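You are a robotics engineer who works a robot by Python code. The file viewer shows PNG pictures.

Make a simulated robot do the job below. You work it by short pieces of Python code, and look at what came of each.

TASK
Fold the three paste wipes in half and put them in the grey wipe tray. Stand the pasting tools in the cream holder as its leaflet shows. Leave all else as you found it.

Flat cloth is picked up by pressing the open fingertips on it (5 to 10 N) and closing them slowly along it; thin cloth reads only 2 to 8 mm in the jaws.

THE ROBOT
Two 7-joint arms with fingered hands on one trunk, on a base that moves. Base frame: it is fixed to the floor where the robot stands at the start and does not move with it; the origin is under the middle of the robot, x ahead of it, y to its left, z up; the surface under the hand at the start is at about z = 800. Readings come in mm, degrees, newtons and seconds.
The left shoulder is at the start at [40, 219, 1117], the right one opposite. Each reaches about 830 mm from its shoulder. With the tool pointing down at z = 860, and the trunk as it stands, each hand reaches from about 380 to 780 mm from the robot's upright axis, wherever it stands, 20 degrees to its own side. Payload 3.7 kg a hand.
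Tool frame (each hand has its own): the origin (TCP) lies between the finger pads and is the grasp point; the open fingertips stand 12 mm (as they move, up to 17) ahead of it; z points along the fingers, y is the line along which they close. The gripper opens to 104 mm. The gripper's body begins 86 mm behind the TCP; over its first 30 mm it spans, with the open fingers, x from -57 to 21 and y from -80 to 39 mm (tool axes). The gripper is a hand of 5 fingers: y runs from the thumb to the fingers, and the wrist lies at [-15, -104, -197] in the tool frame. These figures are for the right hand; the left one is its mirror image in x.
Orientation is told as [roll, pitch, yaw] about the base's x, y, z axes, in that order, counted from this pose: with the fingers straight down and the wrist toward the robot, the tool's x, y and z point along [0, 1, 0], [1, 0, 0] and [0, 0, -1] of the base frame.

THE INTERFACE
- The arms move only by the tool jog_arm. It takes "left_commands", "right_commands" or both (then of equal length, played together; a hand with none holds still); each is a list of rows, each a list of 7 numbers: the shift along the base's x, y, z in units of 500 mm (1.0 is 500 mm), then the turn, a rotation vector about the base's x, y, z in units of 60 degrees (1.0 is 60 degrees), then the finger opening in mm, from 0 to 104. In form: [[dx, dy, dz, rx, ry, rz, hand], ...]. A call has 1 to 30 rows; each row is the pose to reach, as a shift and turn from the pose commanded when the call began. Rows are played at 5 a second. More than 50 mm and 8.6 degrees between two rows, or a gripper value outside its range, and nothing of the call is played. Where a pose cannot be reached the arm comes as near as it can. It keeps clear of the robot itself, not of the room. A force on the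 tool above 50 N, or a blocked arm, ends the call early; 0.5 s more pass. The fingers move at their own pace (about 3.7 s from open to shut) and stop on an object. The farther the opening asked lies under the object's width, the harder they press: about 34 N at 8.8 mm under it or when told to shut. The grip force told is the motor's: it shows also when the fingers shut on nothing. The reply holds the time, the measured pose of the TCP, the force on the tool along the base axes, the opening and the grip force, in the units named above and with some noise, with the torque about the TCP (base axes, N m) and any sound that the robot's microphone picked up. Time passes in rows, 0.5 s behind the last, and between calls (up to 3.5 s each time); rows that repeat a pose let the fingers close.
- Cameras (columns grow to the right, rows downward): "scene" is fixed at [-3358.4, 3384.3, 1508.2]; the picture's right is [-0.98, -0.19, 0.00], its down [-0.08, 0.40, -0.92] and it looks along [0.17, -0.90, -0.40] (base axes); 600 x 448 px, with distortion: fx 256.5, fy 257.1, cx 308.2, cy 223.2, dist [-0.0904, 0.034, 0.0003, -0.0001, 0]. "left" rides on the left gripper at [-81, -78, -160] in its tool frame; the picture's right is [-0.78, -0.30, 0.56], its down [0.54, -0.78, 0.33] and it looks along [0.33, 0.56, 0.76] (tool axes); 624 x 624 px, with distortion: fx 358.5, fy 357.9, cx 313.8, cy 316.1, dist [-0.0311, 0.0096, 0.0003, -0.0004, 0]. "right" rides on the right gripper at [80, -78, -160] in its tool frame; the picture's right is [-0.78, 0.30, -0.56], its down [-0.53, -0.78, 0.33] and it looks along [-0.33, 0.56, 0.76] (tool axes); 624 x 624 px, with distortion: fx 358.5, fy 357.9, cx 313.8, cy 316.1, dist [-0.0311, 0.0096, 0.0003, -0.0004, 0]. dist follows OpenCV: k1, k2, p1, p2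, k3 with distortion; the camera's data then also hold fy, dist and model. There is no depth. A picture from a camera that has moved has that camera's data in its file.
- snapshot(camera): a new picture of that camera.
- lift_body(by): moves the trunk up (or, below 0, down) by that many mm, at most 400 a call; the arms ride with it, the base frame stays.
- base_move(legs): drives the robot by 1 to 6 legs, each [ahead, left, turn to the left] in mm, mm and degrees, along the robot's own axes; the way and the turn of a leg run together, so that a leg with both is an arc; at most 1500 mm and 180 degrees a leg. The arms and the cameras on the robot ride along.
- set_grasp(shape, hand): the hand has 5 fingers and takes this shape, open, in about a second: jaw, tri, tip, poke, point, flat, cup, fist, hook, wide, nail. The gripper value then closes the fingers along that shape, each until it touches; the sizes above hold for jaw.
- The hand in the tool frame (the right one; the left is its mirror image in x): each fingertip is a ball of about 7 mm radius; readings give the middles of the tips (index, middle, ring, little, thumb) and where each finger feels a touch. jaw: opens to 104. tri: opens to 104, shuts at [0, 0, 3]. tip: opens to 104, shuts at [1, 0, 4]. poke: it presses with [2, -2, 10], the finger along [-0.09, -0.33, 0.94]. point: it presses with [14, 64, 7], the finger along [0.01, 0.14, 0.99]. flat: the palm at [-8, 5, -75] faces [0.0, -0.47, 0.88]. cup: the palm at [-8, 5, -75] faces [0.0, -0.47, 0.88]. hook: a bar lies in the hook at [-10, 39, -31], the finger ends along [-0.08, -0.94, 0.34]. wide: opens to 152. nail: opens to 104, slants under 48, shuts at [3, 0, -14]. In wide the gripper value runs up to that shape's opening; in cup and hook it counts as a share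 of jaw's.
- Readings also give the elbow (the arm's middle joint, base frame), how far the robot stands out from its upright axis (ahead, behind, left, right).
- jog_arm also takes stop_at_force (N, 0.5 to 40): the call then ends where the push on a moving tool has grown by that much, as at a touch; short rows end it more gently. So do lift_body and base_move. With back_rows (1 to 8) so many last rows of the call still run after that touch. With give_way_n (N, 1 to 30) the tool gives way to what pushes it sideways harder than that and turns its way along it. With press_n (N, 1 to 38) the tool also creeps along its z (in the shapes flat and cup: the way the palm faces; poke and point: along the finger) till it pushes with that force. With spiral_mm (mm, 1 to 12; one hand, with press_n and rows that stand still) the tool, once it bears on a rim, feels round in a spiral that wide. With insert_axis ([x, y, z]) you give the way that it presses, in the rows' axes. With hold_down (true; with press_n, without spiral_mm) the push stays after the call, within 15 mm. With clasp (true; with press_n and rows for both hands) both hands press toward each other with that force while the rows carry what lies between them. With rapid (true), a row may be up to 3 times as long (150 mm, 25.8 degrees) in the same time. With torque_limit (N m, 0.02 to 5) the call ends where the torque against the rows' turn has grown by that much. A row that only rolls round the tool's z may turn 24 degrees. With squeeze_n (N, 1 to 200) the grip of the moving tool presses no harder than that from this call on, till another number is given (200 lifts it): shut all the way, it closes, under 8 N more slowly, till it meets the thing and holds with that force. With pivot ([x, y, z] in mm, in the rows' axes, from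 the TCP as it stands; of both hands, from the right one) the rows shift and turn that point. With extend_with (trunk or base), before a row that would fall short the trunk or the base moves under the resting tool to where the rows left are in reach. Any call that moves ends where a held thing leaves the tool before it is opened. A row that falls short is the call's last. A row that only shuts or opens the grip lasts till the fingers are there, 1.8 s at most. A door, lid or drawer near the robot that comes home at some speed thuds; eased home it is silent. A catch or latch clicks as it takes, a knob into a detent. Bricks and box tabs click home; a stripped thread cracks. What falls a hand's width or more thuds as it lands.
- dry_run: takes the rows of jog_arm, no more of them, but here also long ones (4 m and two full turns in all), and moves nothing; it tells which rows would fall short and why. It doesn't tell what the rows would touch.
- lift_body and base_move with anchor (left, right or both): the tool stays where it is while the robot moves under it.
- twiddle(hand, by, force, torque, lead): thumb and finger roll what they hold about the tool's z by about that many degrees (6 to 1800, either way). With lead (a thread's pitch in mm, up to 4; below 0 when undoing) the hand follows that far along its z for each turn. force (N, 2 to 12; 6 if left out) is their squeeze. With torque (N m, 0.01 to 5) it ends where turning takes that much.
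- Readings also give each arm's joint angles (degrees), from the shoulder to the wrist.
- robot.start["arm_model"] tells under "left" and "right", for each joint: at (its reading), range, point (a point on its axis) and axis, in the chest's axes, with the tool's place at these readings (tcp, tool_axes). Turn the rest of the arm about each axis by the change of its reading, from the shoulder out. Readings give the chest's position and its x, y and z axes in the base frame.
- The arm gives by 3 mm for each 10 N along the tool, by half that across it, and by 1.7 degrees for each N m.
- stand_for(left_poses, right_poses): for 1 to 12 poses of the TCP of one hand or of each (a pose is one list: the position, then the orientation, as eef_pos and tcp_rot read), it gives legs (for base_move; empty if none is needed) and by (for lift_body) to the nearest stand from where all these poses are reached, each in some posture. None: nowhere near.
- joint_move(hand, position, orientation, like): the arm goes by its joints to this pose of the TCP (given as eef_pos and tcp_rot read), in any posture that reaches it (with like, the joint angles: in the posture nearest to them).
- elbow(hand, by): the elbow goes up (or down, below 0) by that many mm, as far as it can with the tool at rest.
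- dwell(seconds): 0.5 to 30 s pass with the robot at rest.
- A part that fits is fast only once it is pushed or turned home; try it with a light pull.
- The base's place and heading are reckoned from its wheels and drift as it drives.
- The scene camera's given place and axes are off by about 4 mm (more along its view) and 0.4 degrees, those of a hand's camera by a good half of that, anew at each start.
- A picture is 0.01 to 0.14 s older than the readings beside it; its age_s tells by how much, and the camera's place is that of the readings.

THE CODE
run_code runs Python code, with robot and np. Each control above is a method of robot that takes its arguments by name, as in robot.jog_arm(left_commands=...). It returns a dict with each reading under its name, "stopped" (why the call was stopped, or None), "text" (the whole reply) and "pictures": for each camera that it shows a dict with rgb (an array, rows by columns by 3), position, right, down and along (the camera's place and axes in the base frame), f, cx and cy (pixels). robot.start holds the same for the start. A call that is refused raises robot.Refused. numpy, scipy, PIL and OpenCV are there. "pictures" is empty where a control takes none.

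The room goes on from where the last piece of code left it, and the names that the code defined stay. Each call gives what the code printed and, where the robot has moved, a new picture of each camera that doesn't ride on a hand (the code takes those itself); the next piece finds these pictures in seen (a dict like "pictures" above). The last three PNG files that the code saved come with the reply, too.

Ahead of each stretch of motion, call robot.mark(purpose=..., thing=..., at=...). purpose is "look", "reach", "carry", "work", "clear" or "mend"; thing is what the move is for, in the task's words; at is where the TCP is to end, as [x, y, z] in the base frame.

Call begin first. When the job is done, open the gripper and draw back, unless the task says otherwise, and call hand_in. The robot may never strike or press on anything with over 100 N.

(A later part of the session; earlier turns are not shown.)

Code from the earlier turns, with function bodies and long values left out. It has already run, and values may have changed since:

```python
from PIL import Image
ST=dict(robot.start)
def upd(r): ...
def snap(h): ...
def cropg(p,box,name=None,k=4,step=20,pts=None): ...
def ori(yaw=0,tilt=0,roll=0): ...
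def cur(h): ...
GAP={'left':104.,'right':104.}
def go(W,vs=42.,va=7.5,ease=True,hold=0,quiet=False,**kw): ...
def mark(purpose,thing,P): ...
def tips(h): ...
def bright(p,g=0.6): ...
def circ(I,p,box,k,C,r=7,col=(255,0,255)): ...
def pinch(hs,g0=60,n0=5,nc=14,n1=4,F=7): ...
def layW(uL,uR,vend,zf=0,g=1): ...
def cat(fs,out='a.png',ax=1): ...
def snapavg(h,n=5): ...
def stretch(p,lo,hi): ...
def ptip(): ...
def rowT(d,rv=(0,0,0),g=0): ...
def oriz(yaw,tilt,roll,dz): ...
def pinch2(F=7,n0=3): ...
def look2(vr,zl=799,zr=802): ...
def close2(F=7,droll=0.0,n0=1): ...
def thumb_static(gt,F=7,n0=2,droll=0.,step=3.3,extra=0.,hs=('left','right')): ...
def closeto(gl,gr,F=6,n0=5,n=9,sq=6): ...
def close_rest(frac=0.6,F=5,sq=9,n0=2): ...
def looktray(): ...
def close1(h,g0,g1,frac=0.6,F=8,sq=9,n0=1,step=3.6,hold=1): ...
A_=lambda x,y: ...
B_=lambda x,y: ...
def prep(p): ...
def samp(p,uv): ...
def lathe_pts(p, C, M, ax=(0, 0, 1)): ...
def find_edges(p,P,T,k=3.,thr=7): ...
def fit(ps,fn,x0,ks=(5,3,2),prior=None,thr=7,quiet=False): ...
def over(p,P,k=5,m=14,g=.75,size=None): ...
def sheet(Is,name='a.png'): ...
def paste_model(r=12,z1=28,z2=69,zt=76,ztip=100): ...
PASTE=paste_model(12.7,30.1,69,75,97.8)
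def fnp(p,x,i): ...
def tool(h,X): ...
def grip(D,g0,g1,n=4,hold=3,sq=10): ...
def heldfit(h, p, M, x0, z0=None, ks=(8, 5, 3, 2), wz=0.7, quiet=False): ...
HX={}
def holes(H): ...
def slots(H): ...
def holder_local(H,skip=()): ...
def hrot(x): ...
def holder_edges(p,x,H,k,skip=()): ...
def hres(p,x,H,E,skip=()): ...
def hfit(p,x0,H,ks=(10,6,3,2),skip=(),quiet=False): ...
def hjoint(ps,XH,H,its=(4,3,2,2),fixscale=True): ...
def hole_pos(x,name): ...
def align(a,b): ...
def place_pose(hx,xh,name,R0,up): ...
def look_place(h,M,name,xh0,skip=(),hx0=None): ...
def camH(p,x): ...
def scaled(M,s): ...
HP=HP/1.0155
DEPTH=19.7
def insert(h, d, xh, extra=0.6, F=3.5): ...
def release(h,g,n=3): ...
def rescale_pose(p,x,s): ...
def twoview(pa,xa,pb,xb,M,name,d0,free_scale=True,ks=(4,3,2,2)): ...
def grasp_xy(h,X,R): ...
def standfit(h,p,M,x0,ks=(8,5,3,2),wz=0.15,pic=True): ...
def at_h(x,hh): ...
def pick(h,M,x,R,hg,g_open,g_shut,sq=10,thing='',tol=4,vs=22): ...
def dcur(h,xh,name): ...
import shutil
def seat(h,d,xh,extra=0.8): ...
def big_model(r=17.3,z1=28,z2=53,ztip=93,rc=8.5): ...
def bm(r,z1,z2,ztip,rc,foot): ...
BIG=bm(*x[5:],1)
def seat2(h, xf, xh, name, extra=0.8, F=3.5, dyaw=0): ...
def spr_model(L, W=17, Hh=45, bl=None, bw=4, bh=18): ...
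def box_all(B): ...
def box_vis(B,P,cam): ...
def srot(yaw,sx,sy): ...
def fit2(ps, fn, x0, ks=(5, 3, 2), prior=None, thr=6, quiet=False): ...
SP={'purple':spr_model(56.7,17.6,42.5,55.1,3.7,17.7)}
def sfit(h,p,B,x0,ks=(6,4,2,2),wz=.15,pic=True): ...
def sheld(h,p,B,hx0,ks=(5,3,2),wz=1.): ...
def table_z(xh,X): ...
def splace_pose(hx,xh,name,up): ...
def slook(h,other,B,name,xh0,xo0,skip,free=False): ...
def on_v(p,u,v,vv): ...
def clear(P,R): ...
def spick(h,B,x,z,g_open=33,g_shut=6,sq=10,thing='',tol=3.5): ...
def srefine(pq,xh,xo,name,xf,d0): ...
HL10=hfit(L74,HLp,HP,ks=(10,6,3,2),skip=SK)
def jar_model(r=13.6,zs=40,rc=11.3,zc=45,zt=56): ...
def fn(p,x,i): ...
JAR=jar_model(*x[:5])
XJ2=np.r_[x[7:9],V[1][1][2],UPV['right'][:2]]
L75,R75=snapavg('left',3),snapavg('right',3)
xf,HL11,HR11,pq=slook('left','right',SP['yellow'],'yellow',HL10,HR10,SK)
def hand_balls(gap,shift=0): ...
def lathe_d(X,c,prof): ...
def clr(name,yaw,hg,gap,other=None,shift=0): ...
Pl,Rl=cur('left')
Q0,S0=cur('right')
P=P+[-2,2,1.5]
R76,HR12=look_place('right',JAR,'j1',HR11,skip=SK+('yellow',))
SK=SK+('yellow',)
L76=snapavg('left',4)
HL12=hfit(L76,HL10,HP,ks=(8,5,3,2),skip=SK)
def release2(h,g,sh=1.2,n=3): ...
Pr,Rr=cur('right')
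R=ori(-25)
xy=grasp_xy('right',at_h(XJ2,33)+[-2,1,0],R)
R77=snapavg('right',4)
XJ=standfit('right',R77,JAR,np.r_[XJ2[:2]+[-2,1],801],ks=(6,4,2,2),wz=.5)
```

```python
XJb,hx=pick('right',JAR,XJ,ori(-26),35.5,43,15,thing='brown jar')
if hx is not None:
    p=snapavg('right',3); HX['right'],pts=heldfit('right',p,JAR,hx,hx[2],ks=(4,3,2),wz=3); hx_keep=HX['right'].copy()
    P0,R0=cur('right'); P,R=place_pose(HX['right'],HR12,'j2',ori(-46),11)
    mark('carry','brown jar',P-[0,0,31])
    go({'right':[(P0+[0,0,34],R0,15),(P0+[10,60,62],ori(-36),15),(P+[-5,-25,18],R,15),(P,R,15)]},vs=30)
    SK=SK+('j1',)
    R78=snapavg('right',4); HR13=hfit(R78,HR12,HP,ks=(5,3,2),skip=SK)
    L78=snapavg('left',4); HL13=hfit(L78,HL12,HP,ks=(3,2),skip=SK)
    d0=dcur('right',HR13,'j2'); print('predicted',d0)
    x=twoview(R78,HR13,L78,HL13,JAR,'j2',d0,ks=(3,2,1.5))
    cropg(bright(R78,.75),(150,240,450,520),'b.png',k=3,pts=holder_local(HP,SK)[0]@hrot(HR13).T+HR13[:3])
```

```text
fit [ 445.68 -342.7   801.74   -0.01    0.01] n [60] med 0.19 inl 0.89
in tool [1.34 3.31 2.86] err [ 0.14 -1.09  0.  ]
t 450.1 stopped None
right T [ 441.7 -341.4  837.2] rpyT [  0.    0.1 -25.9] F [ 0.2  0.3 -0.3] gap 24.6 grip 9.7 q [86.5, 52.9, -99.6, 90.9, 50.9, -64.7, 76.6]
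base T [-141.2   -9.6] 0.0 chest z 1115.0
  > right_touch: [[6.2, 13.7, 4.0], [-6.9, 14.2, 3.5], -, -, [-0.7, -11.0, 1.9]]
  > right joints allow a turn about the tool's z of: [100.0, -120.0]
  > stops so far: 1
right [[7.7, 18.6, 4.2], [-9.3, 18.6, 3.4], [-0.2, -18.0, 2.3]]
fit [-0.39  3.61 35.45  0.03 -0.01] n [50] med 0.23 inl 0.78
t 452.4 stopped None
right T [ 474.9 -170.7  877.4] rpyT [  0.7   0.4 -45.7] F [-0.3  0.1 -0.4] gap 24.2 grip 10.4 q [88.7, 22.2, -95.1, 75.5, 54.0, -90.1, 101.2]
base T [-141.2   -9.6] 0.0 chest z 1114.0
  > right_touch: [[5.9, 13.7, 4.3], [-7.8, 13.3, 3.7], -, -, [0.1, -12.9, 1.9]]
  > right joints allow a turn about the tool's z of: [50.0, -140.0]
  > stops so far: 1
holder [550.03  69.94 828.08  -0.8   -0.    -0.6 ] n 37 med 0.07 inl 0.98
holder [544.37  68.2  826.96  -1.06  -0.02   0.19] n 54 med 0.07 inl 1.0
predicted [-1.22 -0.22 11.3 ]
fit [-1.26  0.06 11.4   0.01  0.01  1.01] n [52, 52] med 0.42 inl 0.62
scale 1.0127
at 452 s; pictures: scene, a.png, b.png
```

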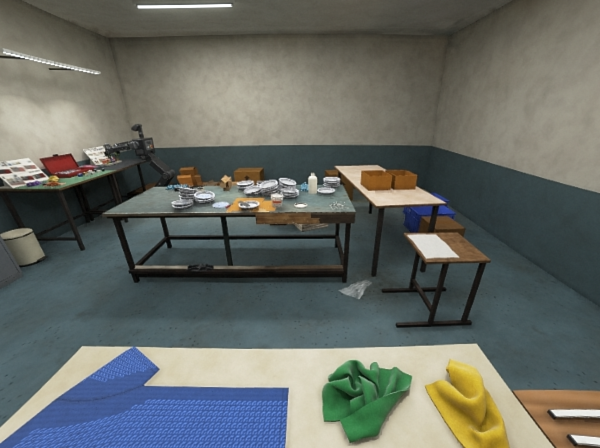

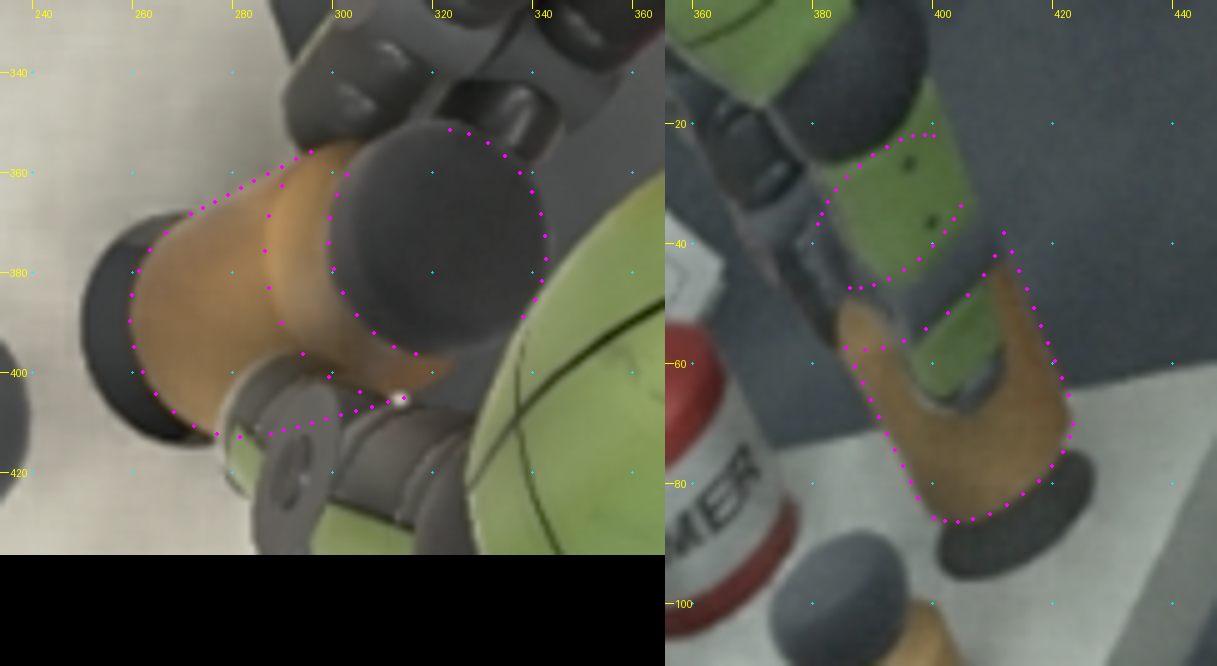

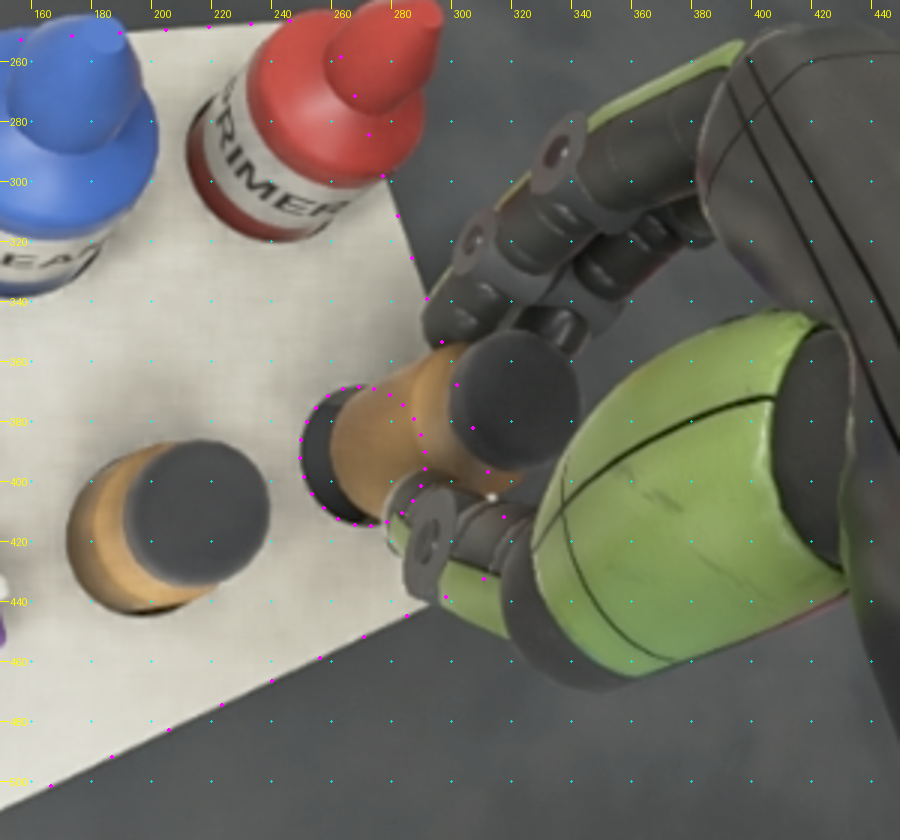

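```python
ok=seat2('right',(-1.25,0,11.35,0.005,0.005),HR13,'j2',extra=0.3)
if ok:
    Pr,Rr=cur('right'); Pl,Rl=cur('left'); mark('clear','brown jar',(370,-215,965)); release2('right',35)
    Pr,Rr=cur('right')
    go({'right':[(Pr+[0,0,28],Rr,36),(Pr+[-14,-6,62],ori(-40),42),((410,-200,950),ori(-10),70),((370,-215,965),ori(22),100)],
        'left':[(Pl,Rl,44),(Pl+[0,5,8],Rl,58),(Pl+[0,25,24],ori(-32),80),(Pl+[0,45,37],ori(-25),100)]},vs=24,va=6,hold=2)
    LF,RF=snapavg('left',5),snapavg('right',5)
    Image.fromarray(np.hstack([bright(LF,.7)['rgb'],bright(RF,.8)['rgb']])).resize((1872,936),Image.BICUBIC).save('both.png')
```

```text
t 454.7 stopped None
right T [ 476.6 -170.8  846.8] rpyT [  0.8   0.3 -45.7] F [-0.4  0.2  0.8] gap 24.6 grip 9.8 q [85.7, 21.5, -96.6, 73.7, 51.9, -86.9, 102.5]
base T [-141.2   -9.7] 0.0 chest z 1117.3
  > right_touch: [[5.3, 13.6, 4.5], [-7.3, 13.7, 3.4], -, -, [-0.5, -11.6, 1.6]]
  > right joints allow a turn about the tool's z of: [50.0, -140.0]
  > stops so far: 1
depth 19.3
t 460.2 stopped None
right T [ 370.5 -216.1  964.6] rpyT [ 0.9  0.5 21.5] F [ 0.1  0.3 -0.5] gap 96.7 grip 0.1 q [95.3, 57.5, -87.9, 108.9, 76.0, -63.6, 34.2]
left T [349.5 193.5 964.8] rpyT [ -0.1   0.2 -25.3] F [ 0.3 -0.6  0.2] gap 100.6 grip 0.1 q [83.7, 59.2, -73.0, 113.3, 73.9, -69.3, 29.8]
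base T [-141.2   -9.6] 0.0 chest z 1115.9
  > left joints allow a turn about the tool's z of: [180.0, -160.0]
  > right joints allow a turn about the tool's z of: [170.0, -170.0]
  > stops so far: 1
at 460 s; pictures: scene, both.png
```

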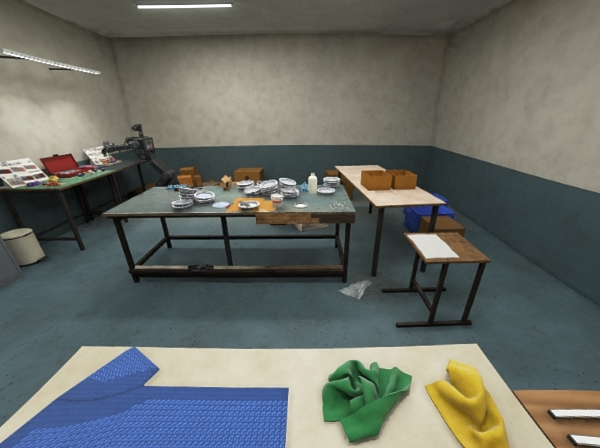

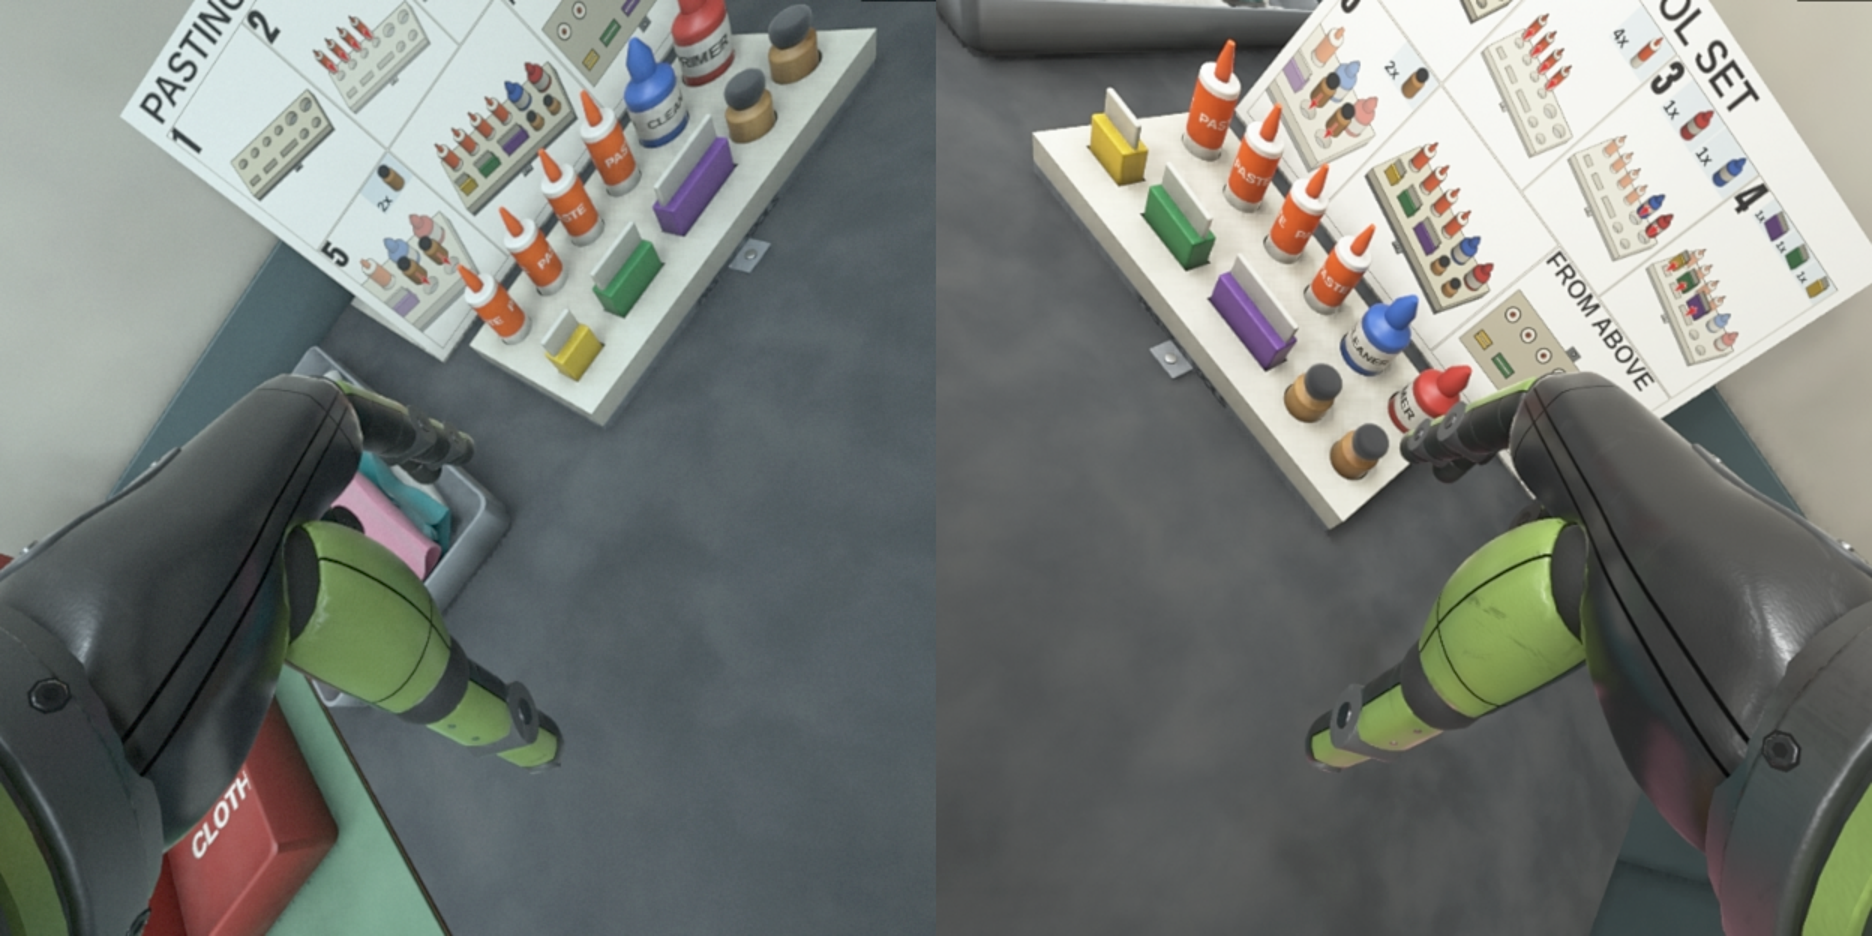

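```python
ALL=tuple(holes(HP))+tuple(slots(HP))
xh=hfit(RF,HR11,HP,ks=(6,3,2),skip=ALL); pc=camH(RF,xh); pts=[]
for k,M in(('p1',PASTE),('p2',PASTE),('p3',PASTE),('p4',PASTE),('blue',BIG),('red',BIG),('j1',JAR),('j2',JAR)):
    q=lathe_pts(pc,hole_pos(np.zeros(6),k)-[0,0,DEPTH],M)[0]; pts.append(q[q[:,2]>2])
for k in SP:
    P,_=box_all(SP[k]); c=hole_pos(np.zeros(6),k)-[0,0,DEPTH]; q=P[box_vis(SP[k],P,pc['position']-c)]+c; pts.append(q[q[:,2]>2])
sheet([over(pc,np.vstack(pts),size=1050,m=12),cropg(bright(L75,.65),(60,50,240,310),None,k=4)],'a.png')
```

```text
holder [554.12  67.41 830.55  -1.07  -0.83  -0.43] n 48 med 0.03 inl 0.98
at 460 s; pictures: a.png
```

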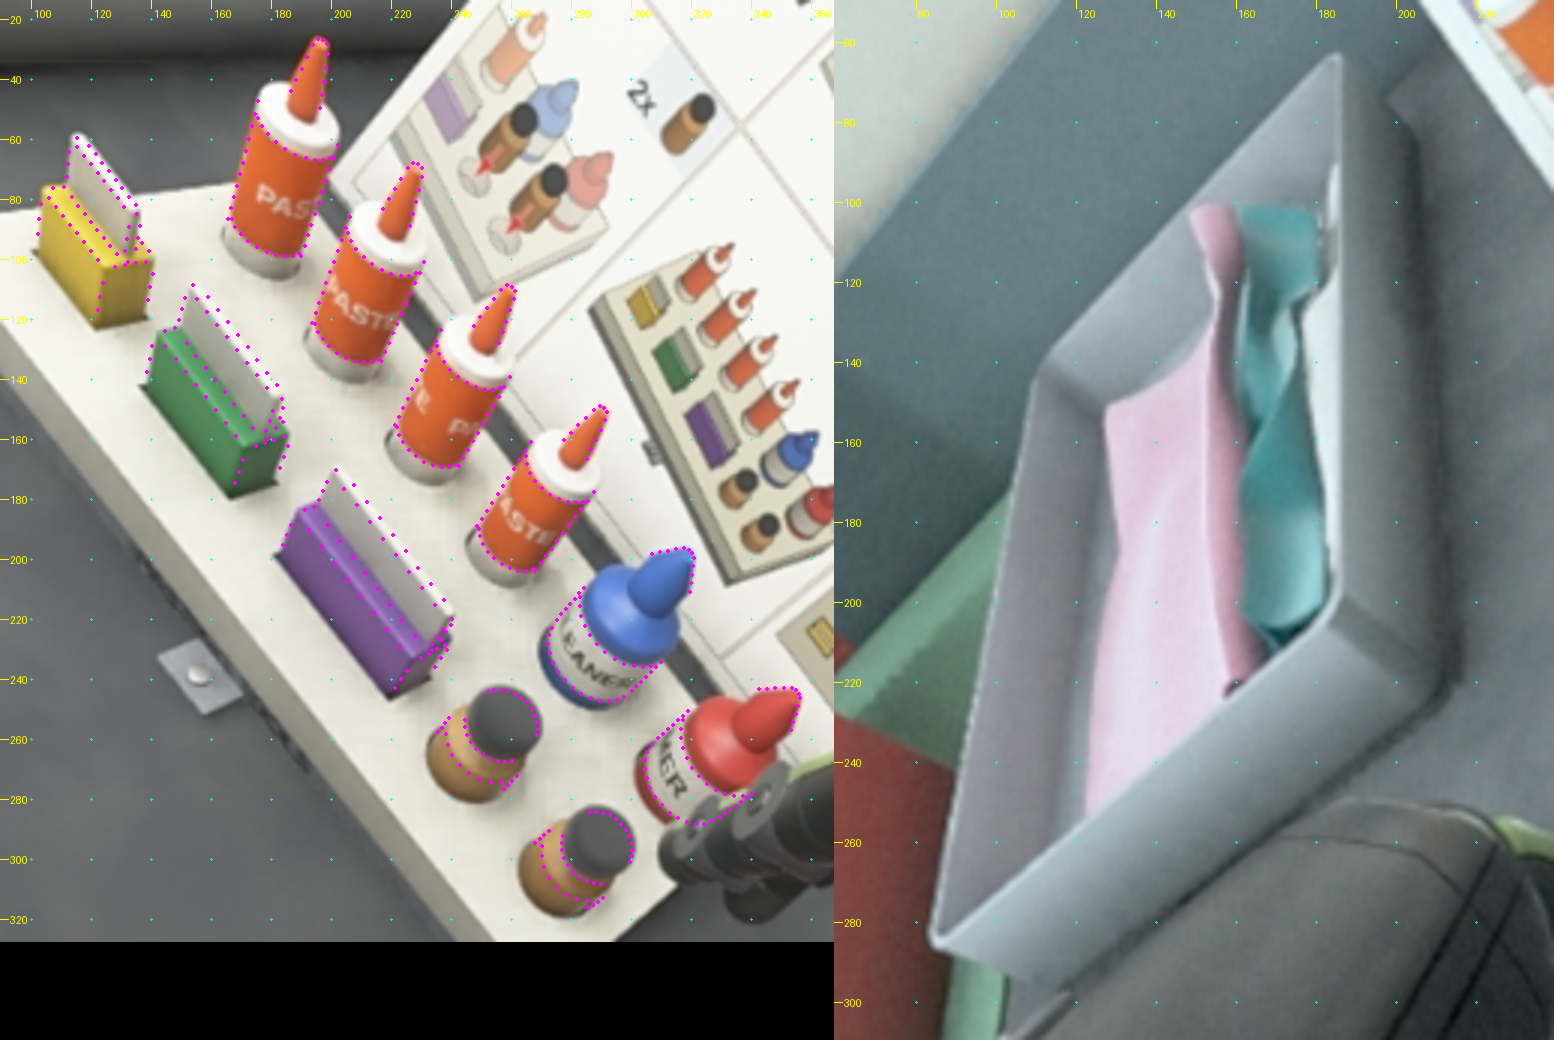

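Request:
hand_in()

```text
Handed in.
```

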